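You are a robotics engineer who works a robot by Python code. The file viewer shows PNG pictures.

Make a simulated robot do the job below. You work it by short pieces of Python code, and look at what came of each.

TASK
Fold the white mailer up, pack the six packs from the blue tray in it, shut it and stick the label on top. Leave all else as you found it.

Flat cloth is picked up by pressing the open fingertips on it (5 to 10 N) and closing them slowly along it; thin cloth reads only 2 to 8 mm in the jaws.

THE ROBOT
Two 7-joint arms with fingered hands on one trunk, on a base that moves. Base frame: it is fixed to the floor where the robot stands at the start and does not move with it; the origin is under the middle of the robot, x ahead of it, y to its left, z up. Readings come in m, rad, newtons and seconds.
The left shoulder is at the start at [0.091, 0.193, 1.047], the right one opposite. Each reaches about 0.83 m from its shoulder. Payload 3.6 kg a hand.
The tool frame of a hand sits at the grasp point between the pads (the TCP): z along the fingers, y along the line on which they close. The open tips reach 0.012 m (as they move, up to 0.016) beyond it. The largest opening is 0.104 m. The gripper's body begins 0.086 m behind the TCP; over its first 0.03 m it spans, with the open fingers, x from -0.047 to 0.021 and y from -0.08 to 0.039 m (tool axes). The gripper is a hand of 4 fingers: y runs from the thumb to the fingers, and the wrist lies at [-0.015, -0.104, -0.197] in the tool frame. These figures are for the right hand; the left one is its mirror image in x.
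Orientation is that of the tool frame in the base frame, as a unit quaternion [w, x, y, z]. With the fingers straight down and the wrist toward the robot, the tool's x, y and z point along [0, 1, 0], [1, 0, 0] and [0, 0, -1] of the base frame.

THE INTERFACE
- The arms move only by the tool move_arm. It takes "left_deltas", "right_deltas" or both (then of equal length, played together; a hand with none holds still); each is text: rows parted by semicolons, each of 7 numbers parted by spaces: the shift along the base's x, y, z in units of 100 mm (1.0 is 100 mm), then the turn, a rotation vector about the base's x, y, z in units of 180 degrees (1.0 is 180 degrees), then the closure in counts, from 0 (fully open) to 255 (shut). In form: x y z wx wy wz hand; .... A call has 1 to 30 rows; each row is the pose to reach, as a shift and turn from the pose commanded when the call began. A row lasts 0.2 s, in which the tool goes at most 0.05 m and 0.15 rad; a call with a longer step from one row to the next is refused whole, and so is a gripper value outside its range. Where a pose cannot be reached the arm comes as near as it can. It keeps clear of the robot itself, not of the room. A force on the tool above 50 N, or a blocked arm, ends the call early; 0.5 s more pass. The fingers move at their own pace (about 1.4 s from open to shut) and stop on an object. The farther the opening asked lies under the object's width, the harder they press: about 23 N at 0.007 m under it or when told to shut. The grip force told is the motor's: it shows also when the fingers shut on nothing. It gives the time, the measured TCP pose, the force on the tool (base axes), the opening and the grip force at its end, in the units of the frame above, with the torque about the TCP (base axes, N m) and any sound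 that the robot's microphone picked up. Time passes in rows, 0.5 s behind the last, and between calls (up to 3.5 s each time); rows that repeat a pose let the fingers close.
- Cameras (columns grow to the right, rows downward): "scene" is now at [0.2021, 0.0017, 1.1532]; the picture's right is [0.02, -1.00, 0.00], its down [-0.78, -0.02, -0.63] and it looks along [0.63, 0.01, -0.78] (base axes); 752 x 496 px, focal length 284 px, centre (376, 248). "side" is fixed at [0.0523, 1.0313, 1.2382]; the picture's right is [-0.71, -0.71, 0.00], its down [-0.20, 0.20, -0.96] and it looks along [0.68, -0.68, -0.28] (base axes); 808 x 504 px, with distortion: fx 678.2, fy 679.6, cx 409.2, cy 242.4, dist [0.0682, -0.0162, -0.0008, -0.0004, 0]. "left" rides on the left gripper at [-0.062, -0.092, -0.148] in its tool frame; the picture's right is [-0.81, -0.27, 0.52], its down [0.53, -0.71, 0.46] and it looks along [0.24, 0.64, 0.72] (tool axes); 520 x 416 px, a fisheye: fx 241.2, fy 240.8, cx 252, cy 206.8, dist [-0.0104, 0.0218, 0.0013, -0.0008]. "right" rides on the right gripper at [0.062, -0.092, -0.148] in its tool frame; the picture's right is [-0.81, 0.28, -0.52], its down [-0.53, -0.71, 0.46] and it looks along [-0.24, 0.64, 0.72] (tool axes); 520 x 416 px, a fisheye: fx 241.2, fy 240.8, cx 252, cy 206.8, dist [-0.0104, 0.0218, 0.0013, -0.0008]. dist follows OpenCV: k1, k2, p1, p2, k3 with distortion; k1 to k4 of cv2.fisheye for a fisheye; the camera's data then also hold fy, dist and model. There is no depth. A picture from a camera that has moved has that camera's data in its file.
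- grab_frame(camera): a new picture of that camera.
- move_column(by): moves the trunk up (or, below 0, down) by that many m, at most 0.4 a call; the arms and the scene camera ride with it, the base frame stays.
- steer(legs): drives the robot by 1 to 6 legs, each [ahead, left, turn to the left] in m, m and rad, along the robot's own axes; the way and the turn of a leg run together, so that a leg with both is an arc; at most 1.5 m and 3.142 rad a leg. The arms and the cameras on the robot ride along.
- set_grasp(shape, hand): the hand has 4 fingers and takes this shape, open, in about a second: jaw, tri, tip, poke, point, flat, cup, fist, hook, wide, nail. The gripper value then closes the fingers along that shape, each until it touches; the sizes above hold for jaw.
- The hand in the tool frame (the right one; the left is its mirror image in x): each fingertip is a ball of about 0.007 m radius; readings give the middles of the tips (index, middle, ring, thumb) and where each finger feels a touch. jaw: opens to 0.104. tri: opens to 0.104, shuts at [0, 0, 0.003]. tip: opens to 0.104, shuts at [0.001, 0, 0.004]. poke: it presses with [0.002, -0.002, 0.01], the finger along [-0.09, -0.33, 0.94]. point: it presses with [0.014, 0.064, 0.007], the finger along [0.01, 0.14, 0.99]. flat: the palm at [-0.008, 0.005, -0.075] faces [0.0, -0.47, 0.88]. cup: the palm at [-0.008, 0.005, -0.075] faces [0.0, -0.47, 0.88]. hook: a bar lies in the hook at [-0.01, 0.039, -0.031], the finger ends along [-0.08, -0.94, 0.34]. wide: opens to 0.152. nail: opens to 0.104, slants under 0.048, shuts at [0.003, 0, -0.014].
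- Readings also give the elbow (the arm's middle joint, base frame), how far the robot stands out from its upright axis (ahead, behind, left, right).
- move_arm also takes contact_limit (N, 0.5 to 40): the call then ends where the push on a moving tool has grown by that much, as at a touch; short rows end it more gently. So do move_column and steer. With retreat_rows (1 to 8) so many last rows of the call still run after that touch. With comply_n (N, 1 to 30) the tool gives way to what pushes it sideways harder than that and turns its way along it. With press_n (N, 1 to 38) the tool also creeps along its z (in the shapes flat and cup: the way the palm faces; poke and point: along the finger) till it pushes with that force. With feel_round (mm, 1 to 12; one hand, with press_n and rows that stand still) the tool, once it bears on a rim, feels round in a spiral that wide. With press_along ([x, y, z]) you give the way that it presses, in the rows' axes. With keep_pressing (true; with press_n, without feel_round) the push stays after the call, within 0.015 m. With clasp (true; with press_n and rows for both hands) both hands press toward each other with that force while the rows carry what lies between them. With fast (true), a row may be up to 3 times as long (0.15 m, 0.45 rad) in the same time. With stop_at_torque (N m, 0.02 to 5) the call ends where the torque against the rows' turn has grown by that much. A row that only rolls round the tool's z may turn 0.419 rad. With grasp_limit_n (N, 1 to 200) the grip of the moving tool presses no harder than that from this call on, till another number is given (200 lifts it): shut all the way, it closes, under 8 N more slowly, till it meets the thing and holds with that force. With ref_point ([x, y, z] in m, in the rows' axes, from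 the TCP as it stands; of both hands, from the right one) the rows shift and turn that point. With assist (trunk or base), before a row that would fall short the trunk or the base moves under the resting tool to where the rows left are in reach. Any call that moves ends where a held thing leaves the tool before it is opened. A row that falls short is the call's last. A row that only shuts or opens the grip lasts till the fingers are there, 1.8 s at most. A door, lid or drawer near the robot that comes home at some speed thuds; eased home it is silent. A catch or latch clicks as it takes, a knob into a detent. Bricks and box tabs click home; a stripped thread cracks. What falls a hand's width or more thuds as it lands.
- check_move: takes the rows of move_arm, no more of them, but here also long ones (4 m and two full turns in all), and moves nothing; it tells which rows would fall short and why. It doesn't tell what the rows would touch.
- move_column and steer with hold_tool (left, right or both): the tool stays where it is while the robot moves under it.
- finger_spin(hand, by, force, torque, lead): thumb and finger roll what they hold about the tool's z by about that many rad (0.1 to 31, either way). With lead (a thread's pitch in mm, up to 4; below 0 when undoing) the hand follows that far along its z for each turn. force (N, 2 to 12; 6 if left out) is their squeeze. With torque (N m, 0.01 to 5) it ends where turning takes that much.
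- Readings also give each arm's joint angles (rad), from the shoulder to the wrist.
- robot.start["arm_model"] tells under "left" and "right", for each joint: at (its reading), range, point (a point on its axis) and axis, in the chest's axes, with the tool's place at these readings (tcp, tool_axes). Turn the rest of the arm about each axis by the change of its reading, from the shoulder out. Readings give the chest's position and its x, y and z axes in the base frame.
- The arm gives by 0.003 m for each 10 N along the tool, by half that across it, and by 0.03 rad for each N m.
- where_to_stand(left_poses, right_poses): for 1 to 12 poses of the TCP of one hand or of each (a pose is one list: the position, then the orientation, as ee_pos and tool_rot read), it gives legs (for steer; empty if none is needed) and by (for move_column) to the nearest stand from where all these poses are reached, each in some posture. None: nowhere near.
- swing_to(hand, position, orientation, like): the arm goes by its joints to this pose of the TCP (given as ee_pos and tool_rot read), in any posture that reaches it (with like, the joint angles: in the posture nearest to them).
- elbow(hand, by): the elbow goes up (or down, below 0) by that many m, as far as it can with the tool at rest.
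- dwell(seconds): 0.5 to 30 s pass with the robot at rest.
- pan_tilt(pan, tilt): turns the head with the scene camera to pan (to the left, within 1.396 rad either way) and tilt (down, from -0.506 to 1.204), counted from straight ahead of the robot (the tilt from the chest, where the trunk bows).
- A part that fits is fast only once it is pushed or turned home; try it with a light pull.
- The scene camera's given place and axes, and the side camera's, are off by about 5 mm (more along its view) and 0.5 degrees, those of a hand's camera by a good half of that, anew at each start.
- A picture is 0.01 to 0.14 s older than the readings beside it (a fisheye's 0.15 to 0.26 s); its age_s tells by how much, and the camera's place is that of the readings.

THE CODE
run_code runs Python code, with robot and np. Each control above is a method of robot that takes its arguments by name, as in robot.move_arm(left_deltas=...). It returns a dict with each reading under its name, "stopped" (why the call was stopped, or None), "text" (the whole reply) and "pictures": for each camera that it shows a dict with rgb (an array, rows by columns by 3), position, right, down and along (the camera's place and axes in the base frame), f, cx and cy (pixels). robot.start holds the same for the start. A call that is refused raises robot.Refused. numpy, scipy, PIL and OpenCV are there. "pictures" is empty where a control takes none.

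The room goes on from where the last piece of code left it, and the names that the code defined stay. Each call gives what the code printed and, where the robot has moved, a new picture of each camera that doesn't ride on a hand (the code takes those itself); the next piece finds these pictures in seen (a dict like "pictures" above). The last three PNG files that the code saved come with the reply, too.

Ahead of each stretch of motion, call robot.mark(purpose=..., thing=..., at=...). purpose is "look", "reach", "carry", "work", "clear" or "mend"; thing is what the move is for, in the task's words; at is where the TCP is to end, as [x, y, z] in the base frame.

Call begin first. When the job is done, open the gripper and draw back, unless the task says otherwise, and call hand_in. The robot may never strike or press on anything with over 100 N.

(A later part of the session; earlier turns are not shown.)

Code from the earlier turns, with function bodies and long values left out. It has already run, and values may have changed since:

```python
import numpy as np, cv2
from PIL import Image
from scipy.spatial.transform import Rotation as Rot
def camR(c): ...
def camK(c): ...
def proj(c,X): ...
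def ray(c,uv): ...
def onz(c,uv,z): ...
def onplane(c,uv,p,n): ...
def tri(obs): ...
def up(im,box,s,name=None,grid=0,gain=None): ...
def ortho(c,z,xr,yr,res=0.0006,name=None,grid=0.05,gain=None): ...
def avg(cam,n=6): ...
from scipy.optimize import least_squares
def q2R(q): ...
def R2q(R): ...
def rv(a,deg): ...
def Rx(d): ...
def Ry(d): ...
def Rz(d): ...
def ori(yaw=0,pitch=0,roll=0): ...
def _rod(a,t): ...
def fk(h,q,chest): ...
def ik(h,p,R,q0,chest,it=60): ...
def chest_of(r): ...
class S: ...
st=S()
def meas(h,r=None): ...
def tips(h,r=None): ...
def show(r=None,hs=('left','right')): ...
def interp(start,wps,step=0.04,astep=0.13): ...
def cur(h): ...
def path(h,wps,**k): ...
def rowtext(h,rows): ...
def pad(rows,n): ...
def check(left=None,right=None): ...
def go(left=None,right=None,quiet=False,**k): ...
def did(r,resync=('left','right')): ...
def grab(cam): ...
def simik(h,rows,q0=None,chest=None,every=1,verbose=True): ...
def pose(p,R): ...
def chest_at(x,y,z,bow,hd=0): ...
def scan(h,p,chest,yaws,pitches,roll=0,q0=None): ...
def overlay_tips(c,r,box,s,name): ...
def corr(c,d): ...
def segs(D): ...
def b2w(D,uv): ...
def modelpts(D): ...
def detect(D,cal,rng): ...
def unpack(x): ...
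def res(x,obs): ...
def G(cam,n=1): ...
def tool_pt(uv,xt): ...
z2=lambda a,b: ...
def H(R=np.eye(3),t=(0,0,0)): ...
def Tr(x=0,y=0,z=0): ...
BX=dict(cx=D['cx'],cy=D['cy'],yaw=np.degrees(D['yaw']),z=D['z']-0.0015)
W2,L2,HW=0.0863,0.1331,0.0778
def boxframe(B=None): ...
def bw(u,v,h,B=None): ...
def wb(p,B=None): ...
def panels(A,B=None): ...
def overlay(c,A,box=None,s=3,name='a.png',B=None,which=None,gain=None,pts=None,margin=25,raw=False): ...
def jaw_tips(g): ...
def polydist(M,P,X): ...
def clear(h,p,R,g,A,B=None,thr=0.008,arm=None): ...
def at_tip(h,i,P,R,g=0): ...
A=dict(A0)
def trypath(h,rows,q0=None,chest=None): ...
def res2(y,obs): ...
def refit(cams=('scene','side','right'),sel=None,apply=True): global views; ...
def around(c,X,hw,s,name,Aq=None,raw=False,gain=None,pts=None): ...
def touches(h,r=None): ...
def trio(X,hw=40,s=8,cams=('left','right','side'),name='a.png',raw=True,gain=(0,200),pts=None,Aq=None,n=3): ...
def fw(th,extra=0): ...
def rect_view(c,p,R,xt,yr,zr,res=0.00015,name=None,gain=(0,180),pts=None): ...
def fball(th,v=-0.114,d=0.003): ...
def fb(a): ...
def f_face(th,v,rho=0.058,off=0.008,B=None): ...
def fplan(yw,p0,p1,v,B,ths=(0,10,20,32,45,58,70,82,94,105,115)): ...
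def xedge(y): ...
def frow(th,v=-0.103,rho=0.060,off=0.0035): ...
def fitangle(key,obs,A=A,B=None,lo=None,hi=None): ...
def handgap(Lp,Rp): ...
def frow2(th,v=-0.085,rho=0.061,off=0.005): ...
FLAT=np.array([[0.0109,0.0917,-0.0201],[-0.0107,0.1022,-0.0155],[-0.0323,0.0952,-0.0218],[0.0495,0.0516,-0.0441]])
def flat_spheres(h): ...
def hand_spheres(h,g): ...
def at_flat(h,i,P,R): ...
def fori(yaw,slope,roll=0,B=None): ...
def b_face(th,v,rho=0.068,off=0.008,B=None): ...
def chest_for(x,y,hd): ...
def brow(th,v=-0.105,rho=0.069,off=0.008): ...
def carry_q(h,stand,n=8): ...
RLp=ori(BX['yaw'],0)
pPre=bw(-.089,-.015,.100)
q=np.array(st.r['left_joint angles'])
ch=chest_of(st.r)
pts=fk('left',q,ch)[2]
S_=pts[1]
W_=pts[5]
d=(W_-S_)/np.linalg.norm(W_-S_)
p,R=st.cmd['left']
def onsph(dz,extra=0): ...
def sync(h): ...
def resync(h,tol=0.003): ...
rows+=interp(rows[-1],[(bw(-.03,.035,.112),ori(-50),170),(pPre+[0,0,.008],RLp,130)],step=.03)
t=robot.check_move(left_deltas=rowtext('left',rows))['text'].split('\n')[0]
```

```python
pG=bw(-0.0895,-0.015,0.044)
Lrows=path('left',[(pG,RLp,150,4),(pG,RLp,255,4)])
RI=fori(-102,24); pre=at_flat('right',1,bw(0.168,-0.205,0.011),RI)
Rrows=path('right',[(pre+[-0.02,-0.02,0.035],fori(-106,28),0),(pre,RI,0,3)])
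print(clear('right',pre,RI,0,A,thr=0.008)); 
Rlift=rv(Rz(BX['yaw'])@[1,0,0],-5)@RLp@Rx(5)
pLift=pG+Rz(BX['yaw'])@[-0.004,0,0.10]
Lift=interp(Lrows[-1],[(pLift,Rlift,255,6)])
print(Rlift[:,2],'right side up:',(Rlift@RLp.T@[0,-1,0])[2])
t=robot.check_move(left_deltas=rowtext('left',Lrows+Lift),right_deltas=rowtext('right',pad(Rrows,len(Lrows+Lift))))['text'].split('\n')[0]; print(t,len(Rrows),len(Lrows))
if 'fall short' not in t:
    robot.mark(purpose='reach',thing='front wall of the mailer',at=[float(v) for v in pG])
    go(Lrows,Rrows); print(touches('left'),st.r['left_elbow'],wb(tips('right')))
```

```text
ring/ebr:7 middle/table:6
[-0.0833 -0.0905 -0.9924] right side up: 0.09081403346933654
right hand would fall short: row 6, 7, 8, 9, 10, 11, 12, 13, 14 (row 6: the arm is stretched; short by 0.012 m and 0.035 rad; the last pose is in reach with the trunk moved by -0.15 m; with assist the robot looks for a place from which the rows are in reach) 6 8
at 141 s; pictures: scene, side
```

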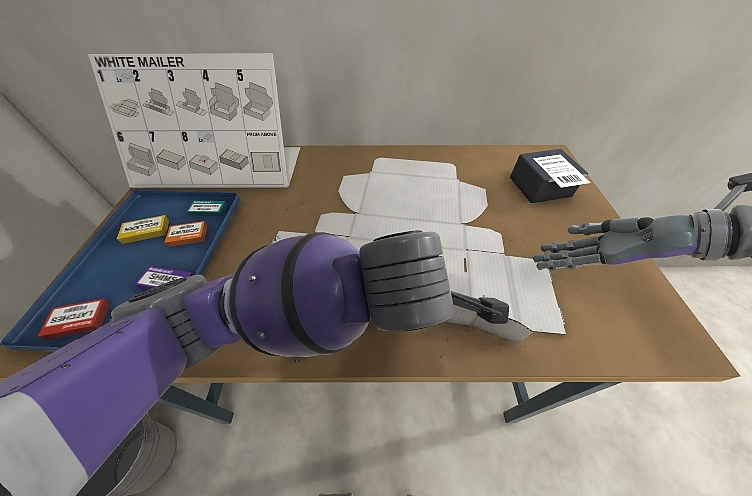

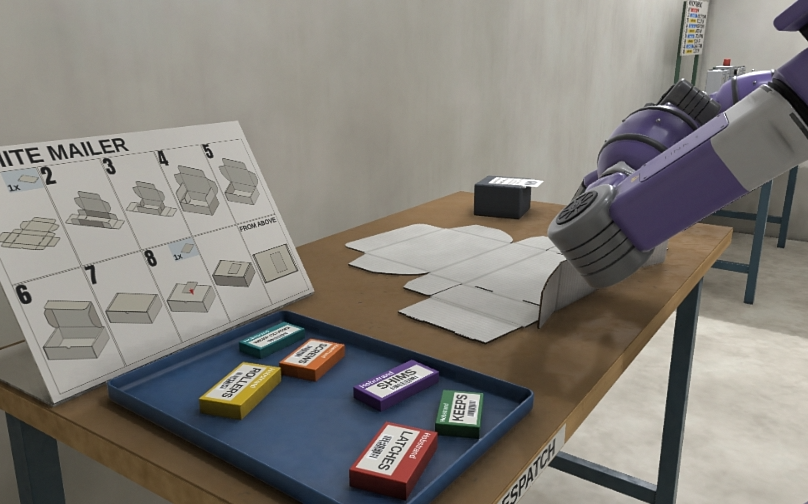

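```python
RI=fori(-114,24); pre=at_flat('right',1,bw(0.155,-0.232,0.011),RI)
Rrows=path('right',[(pre+[-0.02,-0.01,0.035],fori(-115,28),0),(pre,RI,0,3)])
print(clear('right',pre,RI,0,A,thr=0.008)); 
pLift=pG+Rz(BX['yaw'])@[-0.018,0,0.10]
Lift=interp(Lrows[-1],[(pLift,Rlift,255,6)])
t=robot.check_move(left_deltas=rowtext('left',Lrows+Lift),right_deltas=rowtext('right',pad(Rrows,len(Lrows+Lift))))['text'].split('\n')[0]; print(t,len(Rrows),len(Lrows))
if 'fall short' not in t:
    robot.mark(purpose='reach',thing='front wall of the mailer',at=[float(v) for v in pG])
    go(Lrows,Rrows); print(touches('left'),st.r['left_elbow'],wb(tips('right')))
```

```text
middle/table:6
every row is in reach 6 8
t 144.8 stopped: None
  left p [0.5801 0.0584 0.8965] F [0.1, -0.4, 0.4] T [0.03, -0.03, -0.05] w 0.0 gf 23.0 q [1.145, 0.305, -1.309, 2.173, 0.201, -1.827, 1.283]
  right p [ 0.8342 -0.1763  0.9635] F [0.6, 1.2, -0.6] T [-0.01, -0.02, 0.01] w 0.0959 gf 0.1 q [0.988, 0.836, -0.518, 0.876, -0.74, 1.222, -1.735]
  extra {'left_mean force': [0.0, -0.01, 0.05], 'left_touch': [[-0.0103, -0.0002, 0.0032], [0.0109, 0.0004, 0.004], [0.0276, -0.0008, 0.0009], [-0.0008, -0.0029, 0.002]], 'right_mean force': [0.19, 0.13, -0.04], "left joints allow a turn about the tool's z of": [4.363, -0.175], "right joints allow a turn about the tool's z of": [0.349, -1.222]}
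{'index': (array([-0.0902, -0.0259,  0.0413]), array([-0.0043,  0.0001,  0.0003])), 'middle': (array([-0.0895, -0.0047,  0.0405]), array([-0.0045,  0.0002, -0.0013])), 'ring': (array([-0.0907,  0.012 ,  0.0437]), array([-0.0051,  0.001 , -0.0015])), 'thumb': (array([-0.0929, -0.0164,  0.0425]), array([0.0048, 0.0006, 0.0007]))} [0.4223, 0.3389, 1.0031] [[ 0.1715 -0.2513  0.0143]
 [ 0.1546 -0.2321  0.0073]
 [ 0.1319 -0.2301  0.0121]
 [ 0.1836 -0.2951  0.0403]]
at 145 s; pictures: scene, side
```

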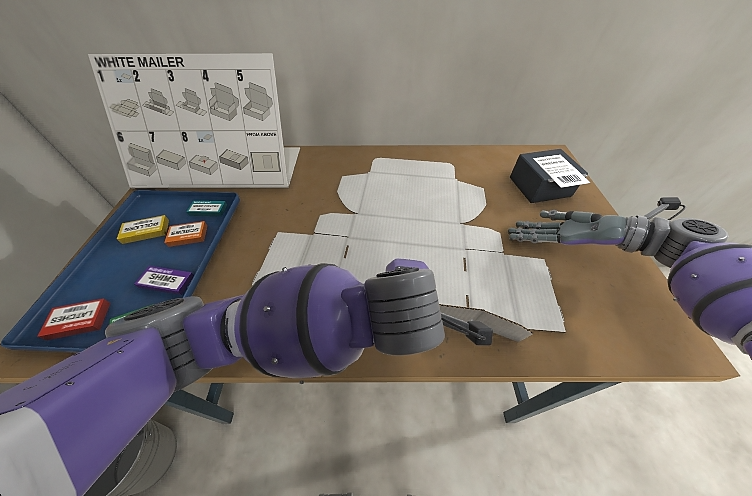

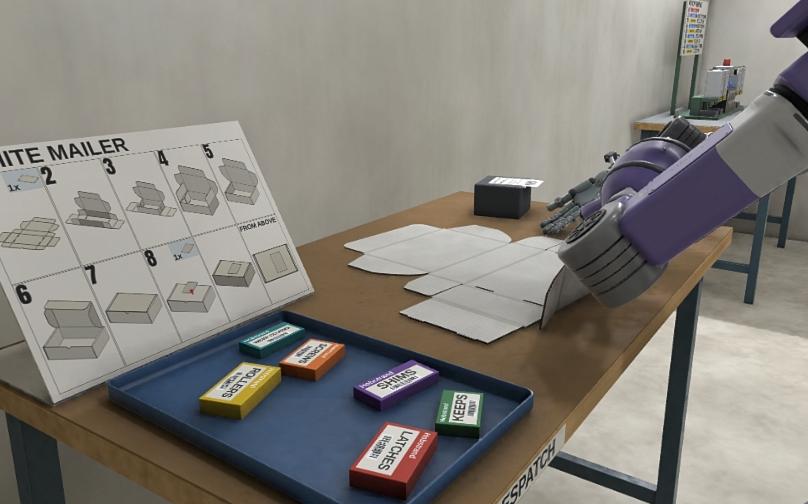

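```python
robot.mark(purpose='carry',thing='white mailer',at=[float(v) for v in pLift])
go(left=Lift+[Lift[-1]]*2); print(touches('left'))
cr=G('right'); Image.fromarray(up(cr['rgb'],(0,0,520,416),2.5,None,20)).save('a.png')
```

```text
t 146.7 stopped: None
  left p [0.562  0.0562 0.9963] F [-0.2, 0.4, -1.4] T [0.05, -0.03, 0.06] w 0.0 gf 22.8 q [1.379, 0.279, -1.162, 2.311, 0.623, -2.011, 1.433]
  extra {'left_mean force': [0.12, -0.41, -0.9], 'left_touch': [[-0.0073, 0.0027, 0.0043], [0.0089, -0.0015, 0.0034], [0.0259, -0.0034, -0.0012], [-0.0009, -0.0017, 0.0023]], 'right_mean force': [0.0, 0.1, -0.24], "left joints allow a turn about the tool's z of": [4.538, -2.094]}
{'index': (array([-0.1058, -0.0246,  0.1404]), array([-0.0044, -0.002 , -0.0003])), 'middle': (array([-0.11  , -0.0084,  0.1403]), array([-0.0058, -0.0021,  0.0003])), 'ring': (array([-0.1116,  0.0089,  0.1436]), array([-0.0045, -0.001 ,  0.001 ])), 'thumb': (array([-0.1101, -0.0181,  0.1422]), array([ 0.0039,  0.0016, -0.0003]))}
at 147 s; pictures: scene, side, a.png
```

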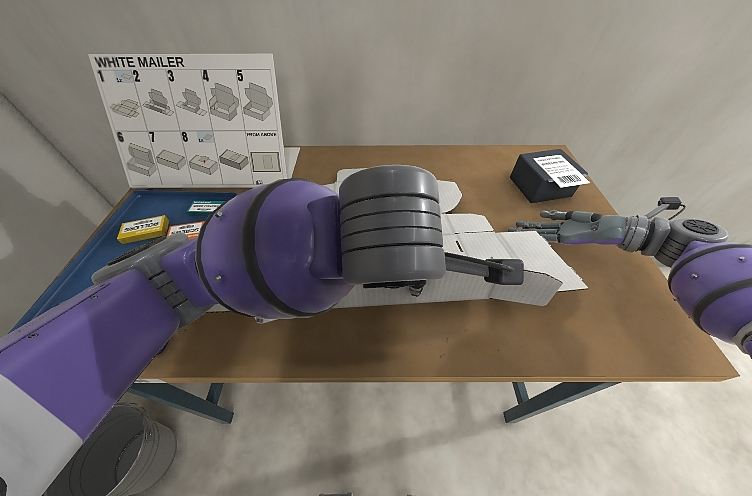

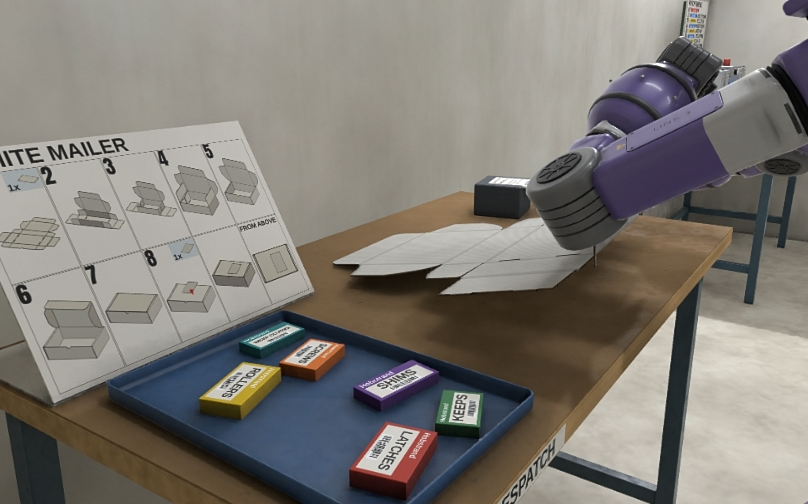

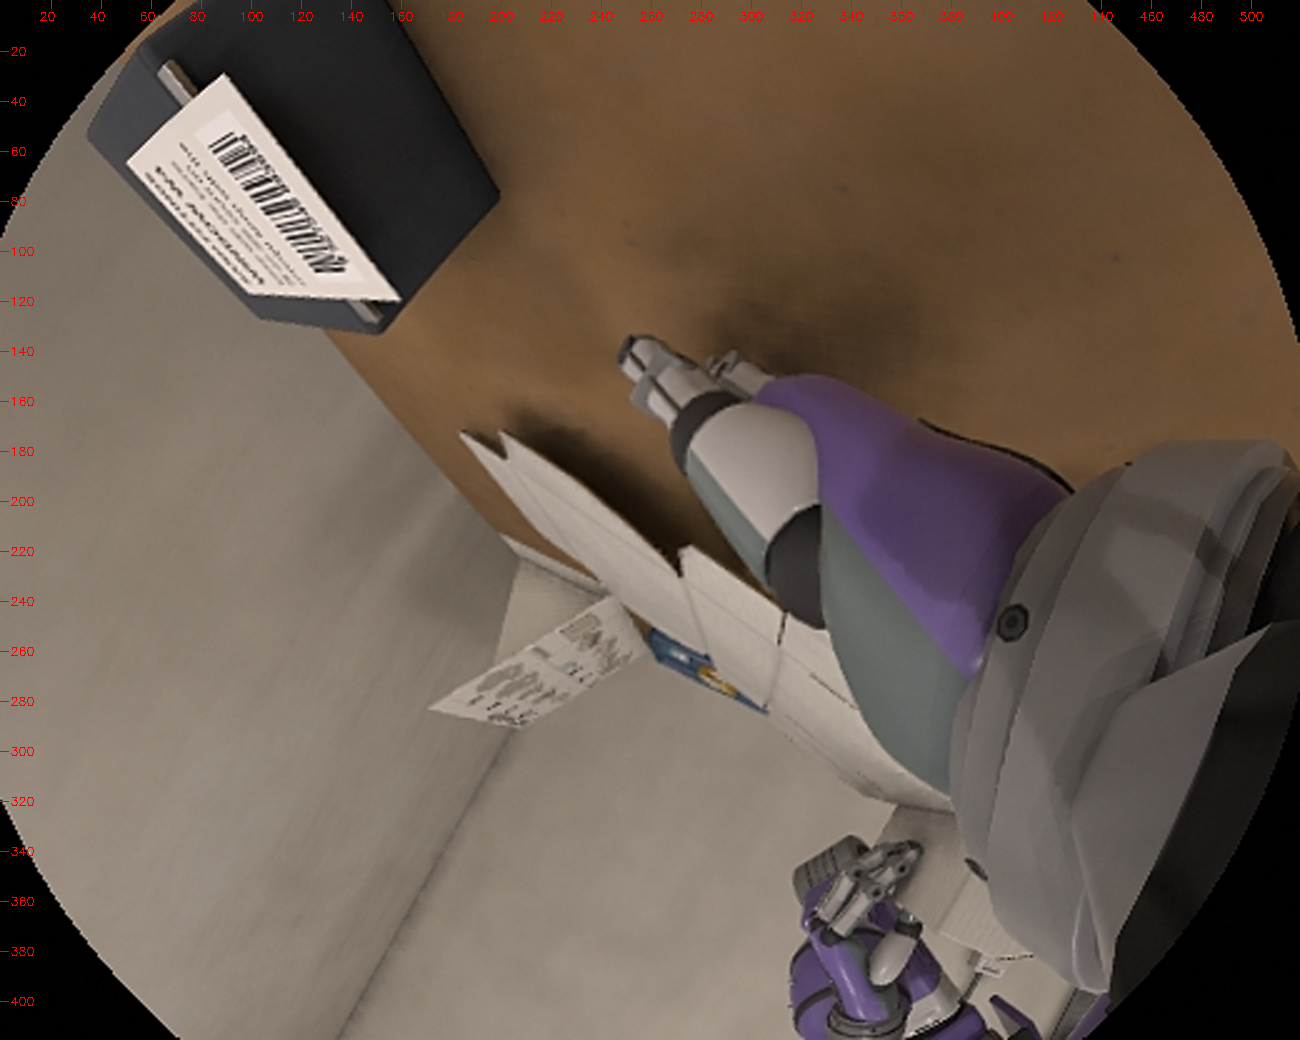

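```python
def boxframe(B=None):
    B=B or BX; return H(Rz(B['yaw'])@Ry(B.get('pitch',0))@Rx(B.get('roll',0)),(B['cx'],B['cy'],B['z']))
def fitbox(bkeys,akeys,obs,B,Aq,prior=None):
    def f(v):
        Bn={**B,**dict(zip(bkeys,v[:len(bkeys)]))}; An={**Aq,**dict(zip(akeys,v[len(bkeys):]))}; Pn=panels(An,Bn)
        r=np.concatenate([proj(c,Pn[k][2][i])[0]-uv for c,k,i,uv in obs])
        return np.r_[r,0.02*(v[len(bkeys):]-[Aq[k] for k in akeys])]
    v0=[B.get(k,0) for k in bkeys]+[Aq[k] for k in akeys]
    s=least_squares(f,v0,x_scale=[.001 if k in('cx','cy','z') else .3 for k in bkeys]+[1]*len(akeys),loss='soft_l1')
    Bn={**B,**{k:float(v) for k,v in zip(bkeys,s.x)}}; An={**Aq,**{k:float(v) for k,v in zip(akeys,s.x[len(bkeys):])}}
    print({k:round(Bn[k],4) for k in bkeys},{k:round(An[k],1) for k in akeys},s.fun[:2*len(obs)].round(1)); return Bn,An
cs=G('scene'); cd=G('side')
ob=[(cr,'dr',5,(198.7,171.5)),(cr,'ebr',3,(272.7,218.5)),(cs,'ir',3,(588,287)),(cs,'ir',2,(535,231)),(cd,'il',2,(440,293)),(cd,'dl',5,(352,275)),(cd,'ebl',3,(427,277))]
BT,_=fitbox(['cx','cy','z','yaw','pitch','roll'],[],ob,{**BX,'z':.93,'pitch':10,'roll':-5},A)
Pn=panels(A,BT); print('dr',(Pn['dr'][2]-[0,0,.852]).round(3).tolist()); print('ebr',(Pn['ebr'][2]-[0,0,.852]).round(3).tolist())
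Bn={**BX,'cx':BX['cx']-0.018}
RI2=fori(-104,24); pin=at_flat('right',2,bw(W2+0.064,-0.10,0.0135,Bn),RI2)
rows=path('right',[(pin,RI2,0)],step=.022)
for r_ in rows: print(clear('right',*r_,A,BT,thr=0.01).replace('table','-')[:0],' '.join(s_ for s_ in clear('right',*r_,A,BT,thr=0.012).split() if 'table' not in s_),'|',(r_[0]+FLAT@r_[1].T)[:,2].round(3))
overlay(cr,A,(100,100,420,400),4,'a.png',B=BT)
```

```text
{'cx': 0.6347, 'cy': 0.0895, 'z': 0.9316, 'yaw': 15.2787, 'pitch': 11.7274, 'roll': -0.0407} {} [ 0.2  0.  -0.3 -0.1 -0.2  1.9  0.4 -2.1  0.2 -0.2 -0.1  0.8 -0.1 -0.2]
dr [[0.825, 0.016, 0.046], [0.832, 0.002, 0.045], [0.852, -0.013, 0.042], [0.878, -0.026, 0.037], [0.911, -0.032, 0.031], [0.97, -0.016, 0.018], [0.975, 0.057, 0.013]]
ebr [[0.753, -0.012, 0.062], [0.822, 0.006, 0.047], [0.834, -0.049, 0.047], [0.83, -0.077, 0.05], [0.775, -0.092, 0.062]]
  | [0.87  0.863 0.867 0.897]
 ring/ir:8 palm/ir:8 | [0.87  0.863 0.866 0.897]
 middle/ir:9 ring/ir:1 palm/ir:-5 | [0.87  0.862 0.866 0.896]
 ring/ir:2 palm/ir:-14 | [0.87  0.862 0.866 0.896]
 ring/ir:5 palm/ir:-15 | [0.87  0.862 0.866 0.896]
 index/ebr:9 middle/ebr:9 ring/ebr:8 ring/ir:9 palm/ir:-12 wrist/ir:8 | [0.87  0.862 0.866 0.896]
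 index/ebr:1 middle/ebr:1 ring/ebr:0 palm/ebr:1 palm/sr:9 palm/tr:5 palm/ir:-9 wrist/ir:2 | [0.869 0.862 0.865 0.896]
at 147 s; pictures: a.png
```

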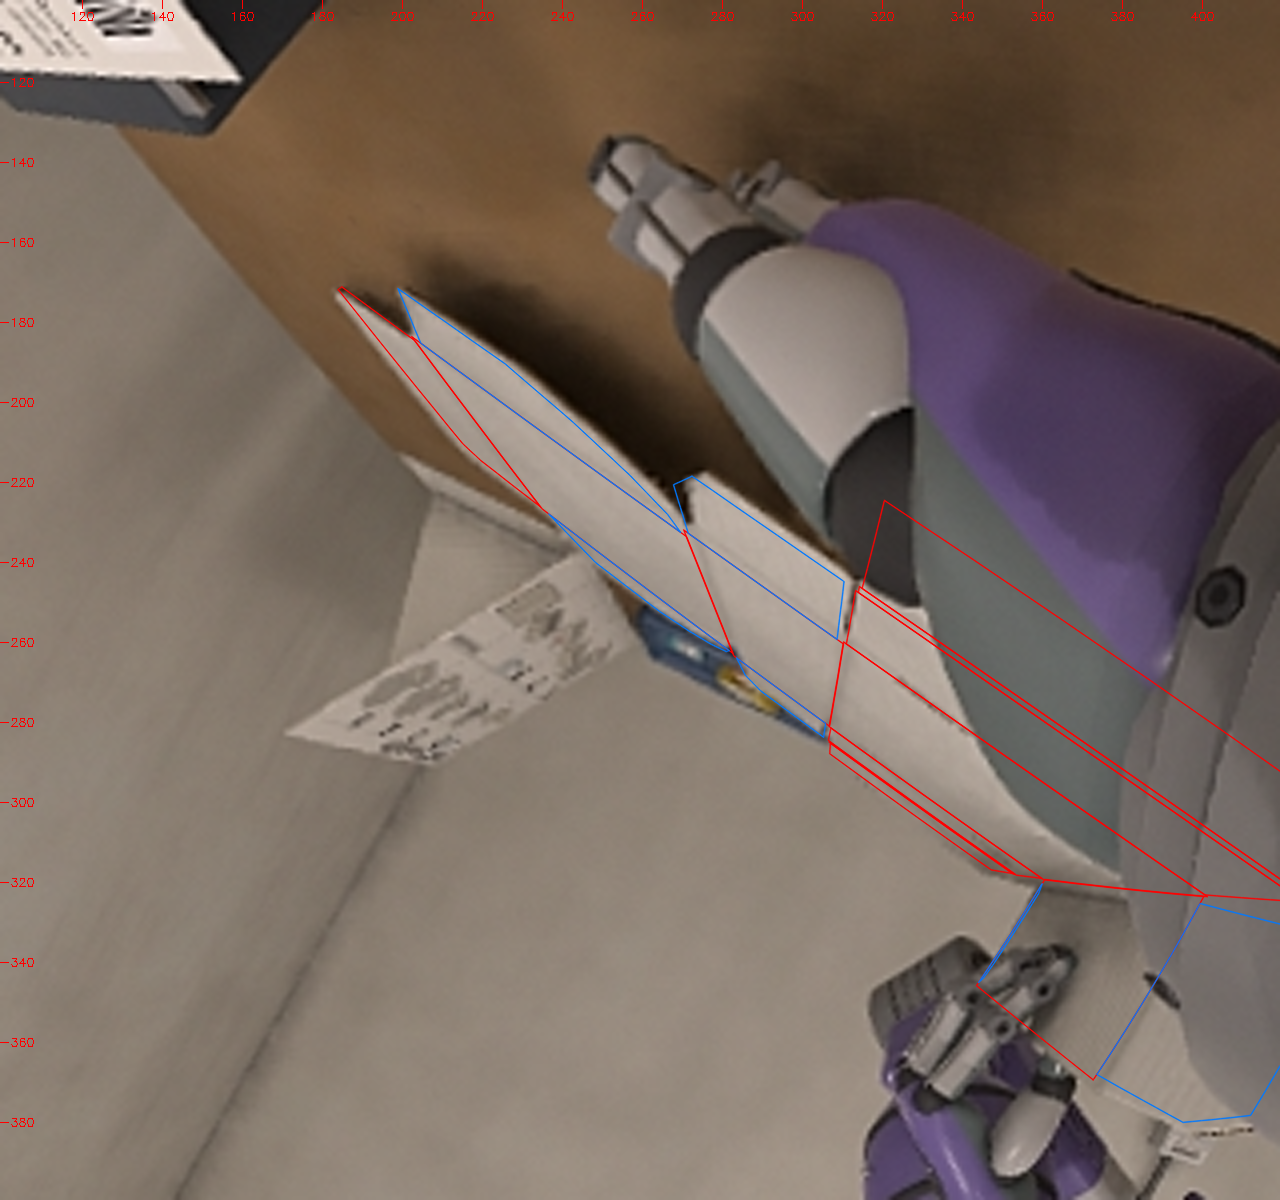

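```python
Rl2=ori(-11.5,-6); p2=pLift+[0.004,0.003,0.0]
rows=path('left',[(p2,Rl2,255,5)])
t=robot.check_move(left_deltas=rowtext('left',rows))['text'].split('\n')[0]; print(t)
if 'fall short' not in t:
    robot.mark(purpose='carry',thing='white mailer',at=[float(v) for v in p2])
    go(left=rows+[rows[-1]]*2); print(touches('left'))
    cr=G('right'); cs=G('scene'); cd=G('side')
    BT.update(yaw=2.0,cx=0.642,cy=0.073)
    overlay(cr,A,(100,80,420,400),3.5,'a.png',B=BT)
    overlay(cd,A,(320,190,660,320),4.5,'b.png',B=BT)
    overlay(cs,A,(400,150,620,330),5,'c.png',B=BT)
```

```text
every row is in reach
t 148.1 stopped: None
  left p [0.5664 0.0609 0.9948] F [0.0, 1.0, -0.2] T [0.0, -0.05, 0.06] w 0.0 gf 23.1 q [1.564, 0.36, -1.286, 2.283, 0.798, -1.812, 1.311]
  extra {'left_mean force': [-0.24, -0.06, -0.92], 'left_touch': [[-0.0064, 0.0029, 0.0046], [0.0104, -0.0008, 0.0025], [0.0252, -0.0051, -0.0014], [-0.001, -0.0012, 0.0019]], 'right_mean force': [0.0, 0.17, -0.07], "left joints allow a turn about the tool's z of": [4.189, -2.094]}
{'index': (array([-0.1027, -0.0193,  0.1379]), array([-0.0044, -0.0001, -0.0007])), 'middle': (array([-0.1022, -0.0021,  0.1404]), array([-0.0051,  0.0007,  0.001 ])), 'ring': (array([-0.1025,  0.0132,  0.1446]), array([-0.0064, -0.0004,  0.0014])), 'thumb': (array([-0.1052, -0.0131,  0.141 ]), array([0.0047, 0.0004, 0.0001]))}
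at 148 s; pictures: scene, side, a.png, b.png, c.png
```

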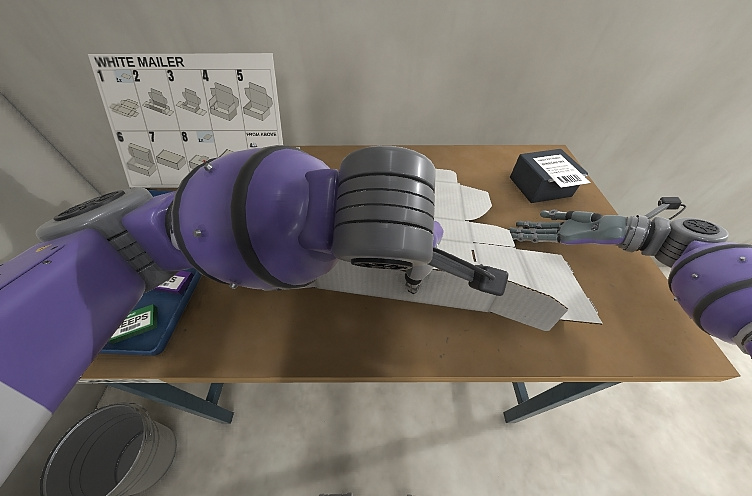

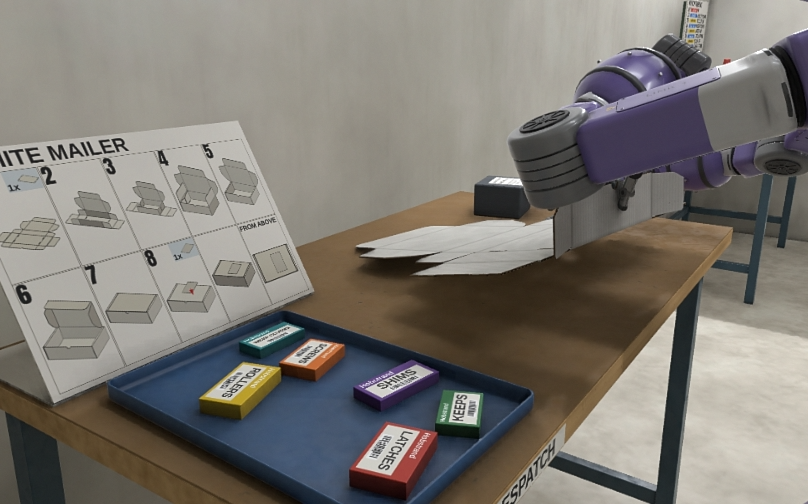

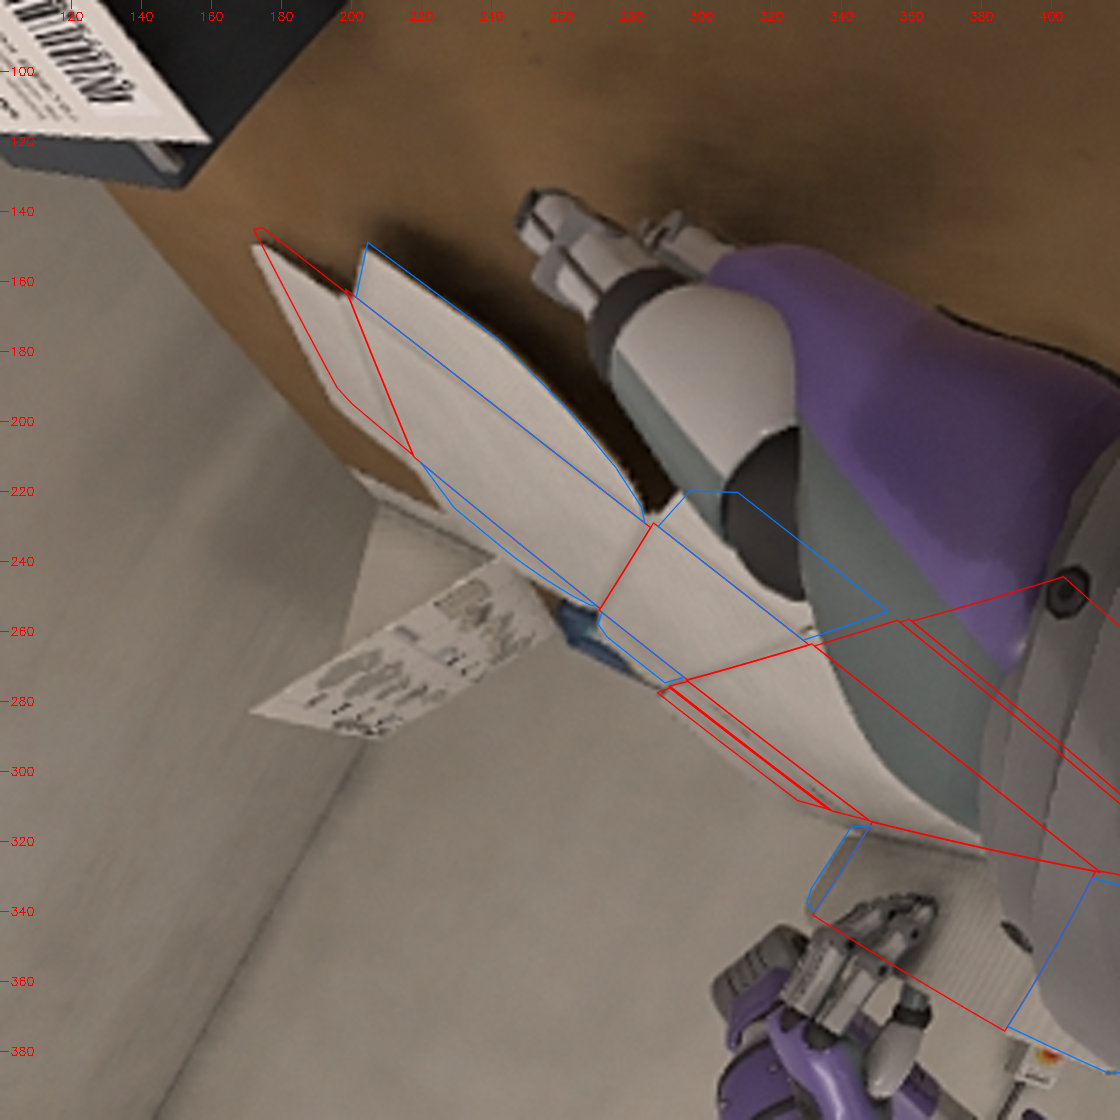

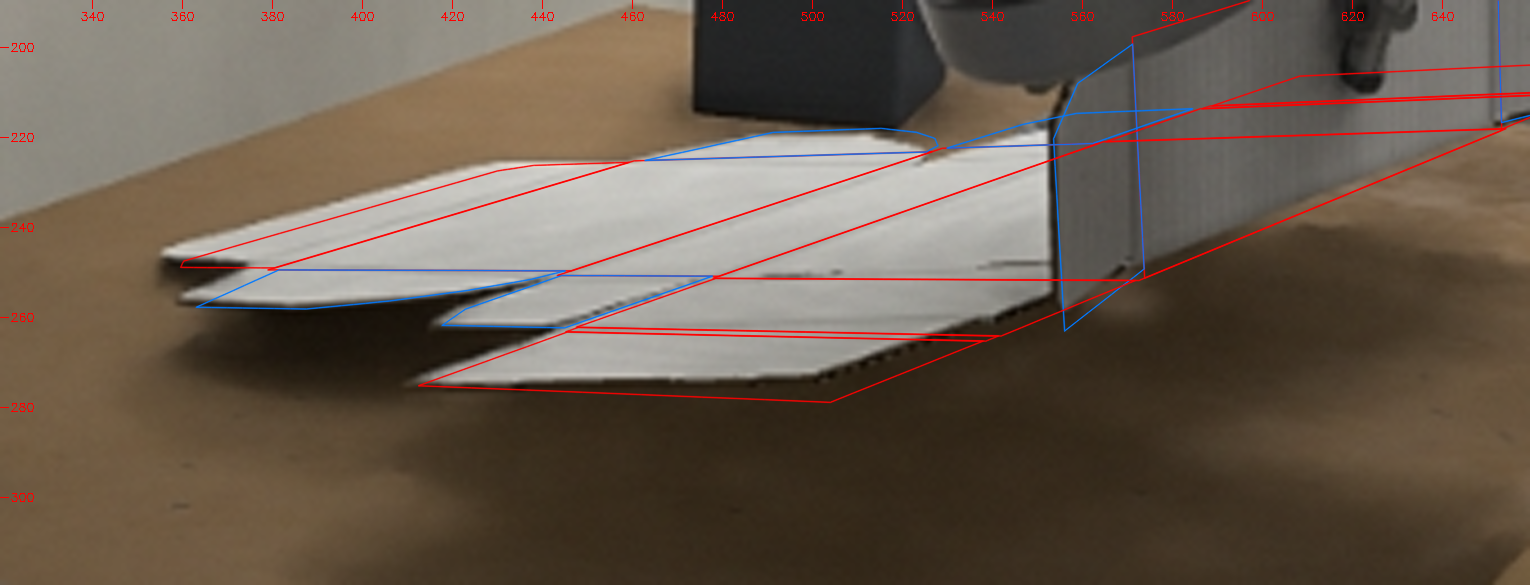

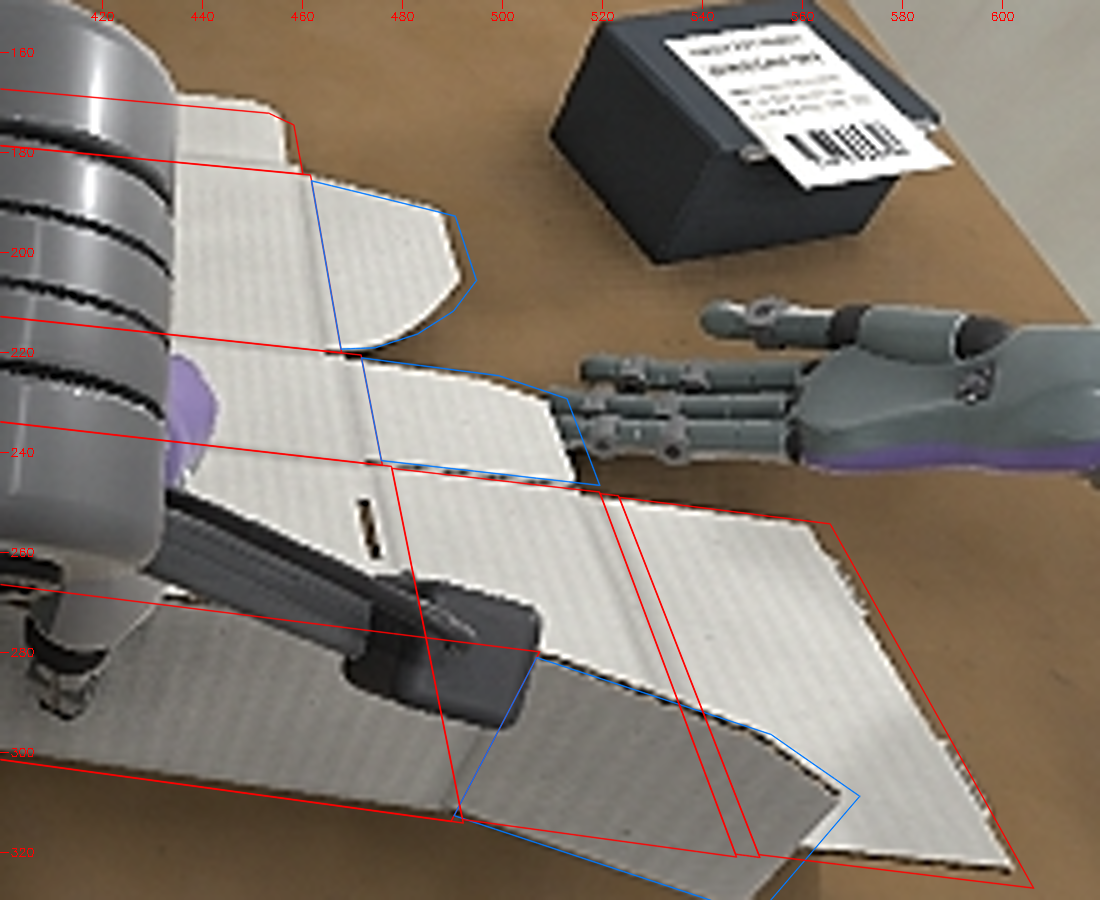

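```python
ob=[(cr,'dr',5,(204.6,150.1)),(cd,'il',2,(411.1,274.6)),(cd,'il',3,(501.3,273.1)),(cd,'dl',5,(359.5,255.7)),(cd,'ebl',3,(415.5,261.3)),(cs,'ir',2,(560.7,254.1)),(cs,'ir',3,(601.5,323.1)),(cs,'dr',5,(488.1,192.1)),(cs,'ebr',3,(509.1,229.7))]
BT,_=fitbox(['cx','cy','z','yaw','pitch','roll'],[],ob,BT,A)
pin_b=wb(meas('left')[0],BT); print('pinch in box',pin_b)
Bn=dict(cx=BT['cx']+0.002,cy=BT['cy'],z=0.852,yaw=BT['yaw'])
for yw,u,v in [(-108,0.143,-0.119),(-104,0.143,-0.119),(-104,0.150,-0.115)]:
    RI2=fori(yw,21,B=Bn); pin=at_flat('right',2,bw(u,v,0.0145,Bn),RI2)
    rows=path('right',[(pin,RI2,0)],step=.03)
    print(yw,u,v,wb(pin+FLAT@RI2.T,Bn).round(3).tolist())
    for r_ in rows[-3:]: print('   ',' '.join(s_ for s_ in clear('right',*r_,A,BT,thr=0.008).split()  if 'table' not in s_))
    print('    down:',clear('right',pin,RI2,0,{**A,'b':22},Bn,thr=0.006))
```

```text
{'cx': 0.6436, 'cy': 0.0781, 'z': 0.934, 'yaw': 2.4998, 'pitch': 12.1581, 'roll': 0.7088} {} [ 0.3 -0.3 -1.3 -2.2  0.7  1.5  0.3  1.5 -0.6 -1.1  0.5 -1.1  0.2  1.4 -1.1  0.3  0.1 -1.4]
pinch in box [-0.0889 -0.0133  0.0432]
-108 0.143 -0.119 [[0.184, -0.132, 0.018], [0.166, -0.117, 0.011], [0.143, -0.119, 0.014], [0.208, -0.182, 0.043]]
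    
    middle/ebr:-0 ring/ebr:-1 palm/ebr:6
    index/ebr:1 middle/ebr:-9 ring/ebr:-5 palm/ebr:-13 index/dr:5 thumb/dr:1 wrist/ir:6
    down: middle/b:4 ring/b:-5 index/ebr:5 middle/ebr:-8 ring/ebr:-7 index/dr:2 middle/dr:5 thumb/dr:-1
-104 0.143 -0.119 [[0.185, -0.13, 0.018], [0.166, -0.116, 0.011], [0.143, -0.119, 0.014], [0.213, -0.178, 0.043]]
    
    middle/ebr:1 ring/ebr:-1 palm/ebr:7
    index/ebr:5 middle/ebr:-10 ring/ebr:-6 palm/ebr:-14 index/dr:4 thumb/dr:0
    down: middle/b:4 ring/b:-5 middle/ebr:-8 ring/ebr:-7 index/dr:0 middle/dr:4 thumb/dr:-4
-104 0.15 -0.115 [[0.192, -0.126, 0.018], [0.173, -0.112, 0.011], [0.15, -0.115, 0.014], [0.22, -0.174, 0.043]]
    ring/ebr:7
    middle/ebr:3 ring/ebr:-3 palm/ebr:4 index/dr:7
    middle/ebr:-7 ring/ebr:-8 palm/ebr:-12 index/dr:1 thumb/dr:2
    down: middle/b:5 ring/b:-4 middle/ebr:-3 ring/ebr:-8 index/dr:-1 middle/dr:1 thumb/dr:-5
at 148 s; pictures: none, as the robot has not moved
```

```python
RI2=fori(-107,19,B=Bn); pin=at_flat('right',2,bw(0.143,-0.117,0.0155,Bn),RI2)
Rrows=[cur('right')]+path('right',[(pin,RI2,0)],step=.022)
pl,Rl=st.cmd['left']; Lrows=path('left',[(pl+[0.002,0,0.027],Rl@Rx(2),255,3)])
BT2={**BT,'z':BT['z']+0.022,'pitch':BT['pitch']+3.2,'cx':BT['cx']-0.001}
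for r_ in Rrows[-3:]: print('   ',' '.join(s_ for s_ in clear('right',*r_,A,BT2,thr=0.008).split()  if 'table' not in s_))
t=robot.check_move(left_deltas=rowtext('left',pad(Lrows,len(Rrows))),right_deltas=rowtext('right',Rrows))['text'].split('\n')[0]; print(t)
if 'fall short' not in t:
    robot.mark(purpose='reach',thing='back wall of the mailer',at=[float(v) for v in pin])
    go(Lrows,Rrows); print(touches('right'),wb(tips('right'),Bn))
    overlay(G('scene'),A,(400,150,620,330),5,'c.png',B=BT2,pts=tips('right'))
```

```text
palm/ir:5 wrist/ir:8
    palm/ir:4 wrist/ir:-1
    middle/ebr:6 palm/ebr:-2 thumb/dr:-7 palm/ir:3 wrist/ir:-6
every row is in reach
t 150.0 stopped: None
  left p [0.5688 0.0611 1.025 ] F [-0.1, 0.8, -0.7] T [-0.02, -0.01, 0.12] w 0.0 gf 22.6 q [1.698, 0.358, -1.288, 2.251, 0.963, -1.791, 1.349]
  right p [ 0.8163 -0.0664  0.9638] F [-0.3, 0.5, -1.4] T [-0.01, -0.03, 0.02] w 0.0959 gf 0.1 q [0.965, 0.712, -0.553, 1.038, -0.757, 1.127, -1.716]
  extra {'left_touch': [[-0.0067, 0.003, 0.004], [0.0104, -0.0007, 0.0029], [0.0252, -0.0056, -0.0001], [-0.0002, -0.0012, 0.0028]], "left joints allow a turn about the tool's z of": [4.014, -2.269], "right joints allow a turn about the tool's z of": [0.524, -1.222]}
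{} [[ 0.1831 -0.1321  0.0164]
 [ 0.1641 -0.1146  0.0103]
 [ 0.1412 -0.1158  0.0145]
 [ 0.2    -0.1761  0.0392]]
at 150 s; pictures: scene, side, c.png
```

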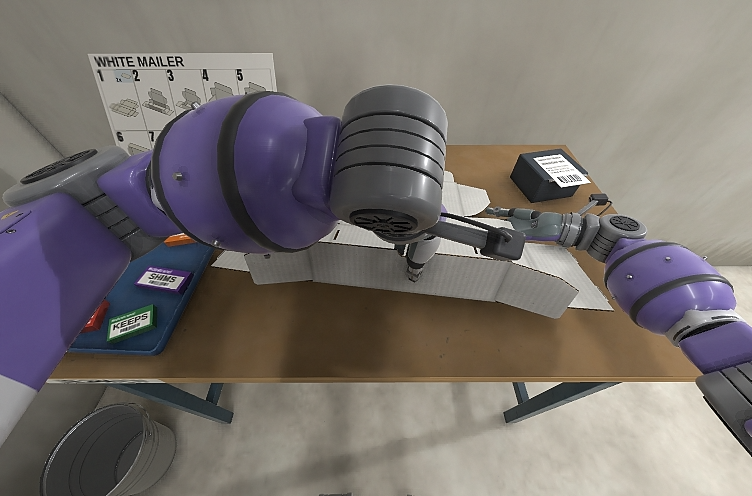

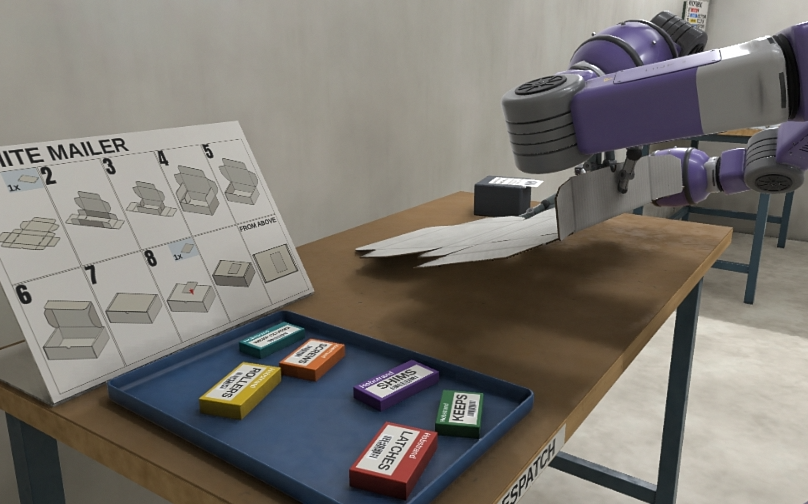

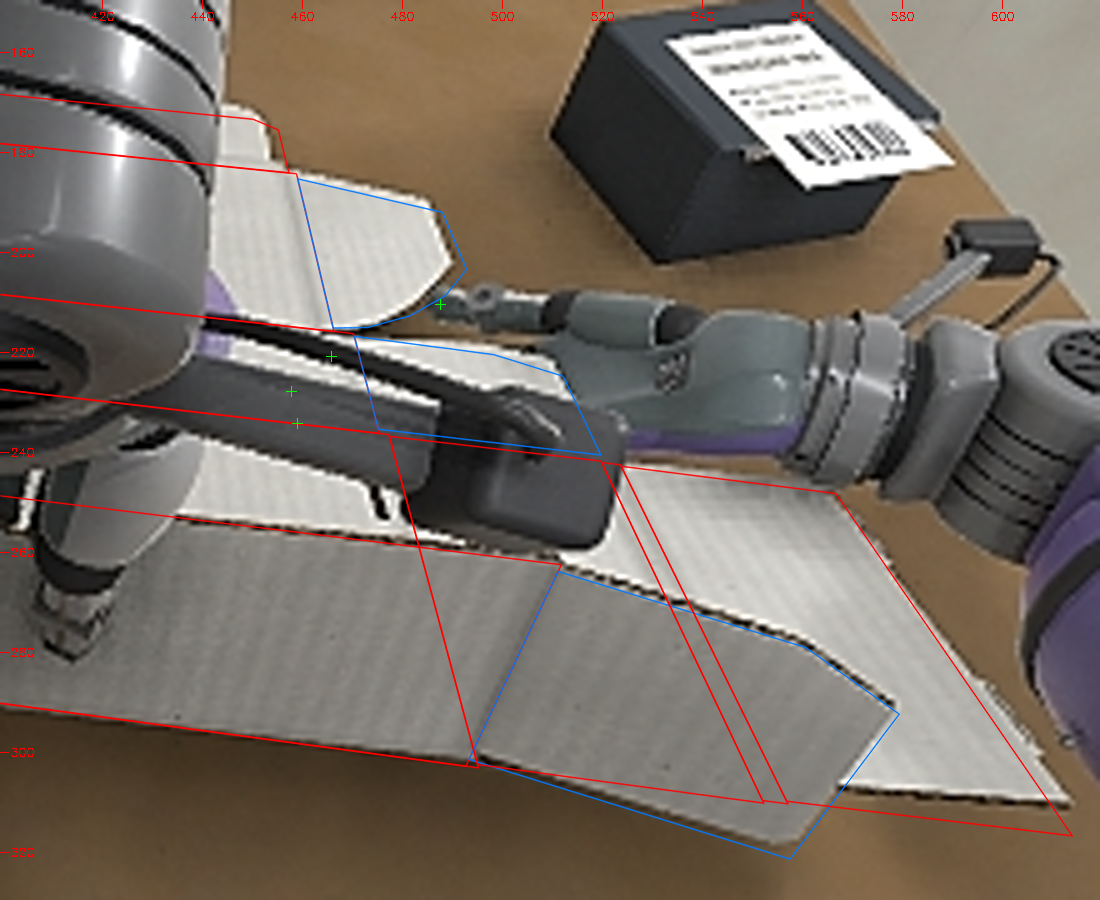

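```python
pl,Rl=st.cmd['left']
pD=np.array([pl[0]-0.003,pl[1],pG[2]+0.001]); RD_=ori(-10.5,-1)
robot.mark(purpose='carry',thing='white mailer',at=[float(v) for v in pD])
rows=path('left',[(pD+[0,0,.015],RD_,255,5),(pD,RD_,255,2)])
go(left=rows+[rows[-1]]*2); print(touches('left'),touches('right'),st.r['right_mean force'])
cr=G('right'); cs=G('scene'); cd=G('side'); cl=G('left')
overlay(cl,A,(0,0,520,416),2.5,'a.png',B=Bn)
overlay(cd,A,(320,190,660,350),4.5,'b.png',B=Bn)
overlay(cs,A,(230,130,620,350),3.5,'c.png',B=Bn)
```

```text
t 152.2 stopped: None
  left p [0.5658 0.0594 0.8978] F [-0.2, -0.2, 1.6] T [-0.01, -0.04, 0.04] w 0.0 gf 23.8 q [1.461, 0.424, -1.592, 2.244, 0.436, -1.59, 1.419]
  extra {'left_mean force': [0.33, -0.46, 2.07], 'left_touch': [[-0.0054, 0.0035, 0.0038], [0.0099, -0.0004, 0.0044], [0.0266, -0.004, -0.0001], [0.0011, -0.0004, 0.0017]], 'right_mean force': [0.32, 0.13, -1.46], "left joints allow a turn about the tool's z of": [4.363, -1.396]}
{'index': (array([-0.102, -0.02 ,  0.042]), array([-0.0037,  0.0002,  0.0008])), 'middle': (array([-0.1025, -0.0042,  0.0414]), array([-0.0049,  0.0001, -0.0002])), 'ring': (array([-0.1024,  0.0129,  0.0459]), array([-0.0058,  0.0004,  0.0008])), 'thumb': (array([-0.1044, -0.0128,  0.0441]), array([ 0.006 , -0.0002,  0.0005]))} {} [0.32, 0.13, -1.46]
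at 152 s; pictures: scene, side, a.png, b.png, c.png
```

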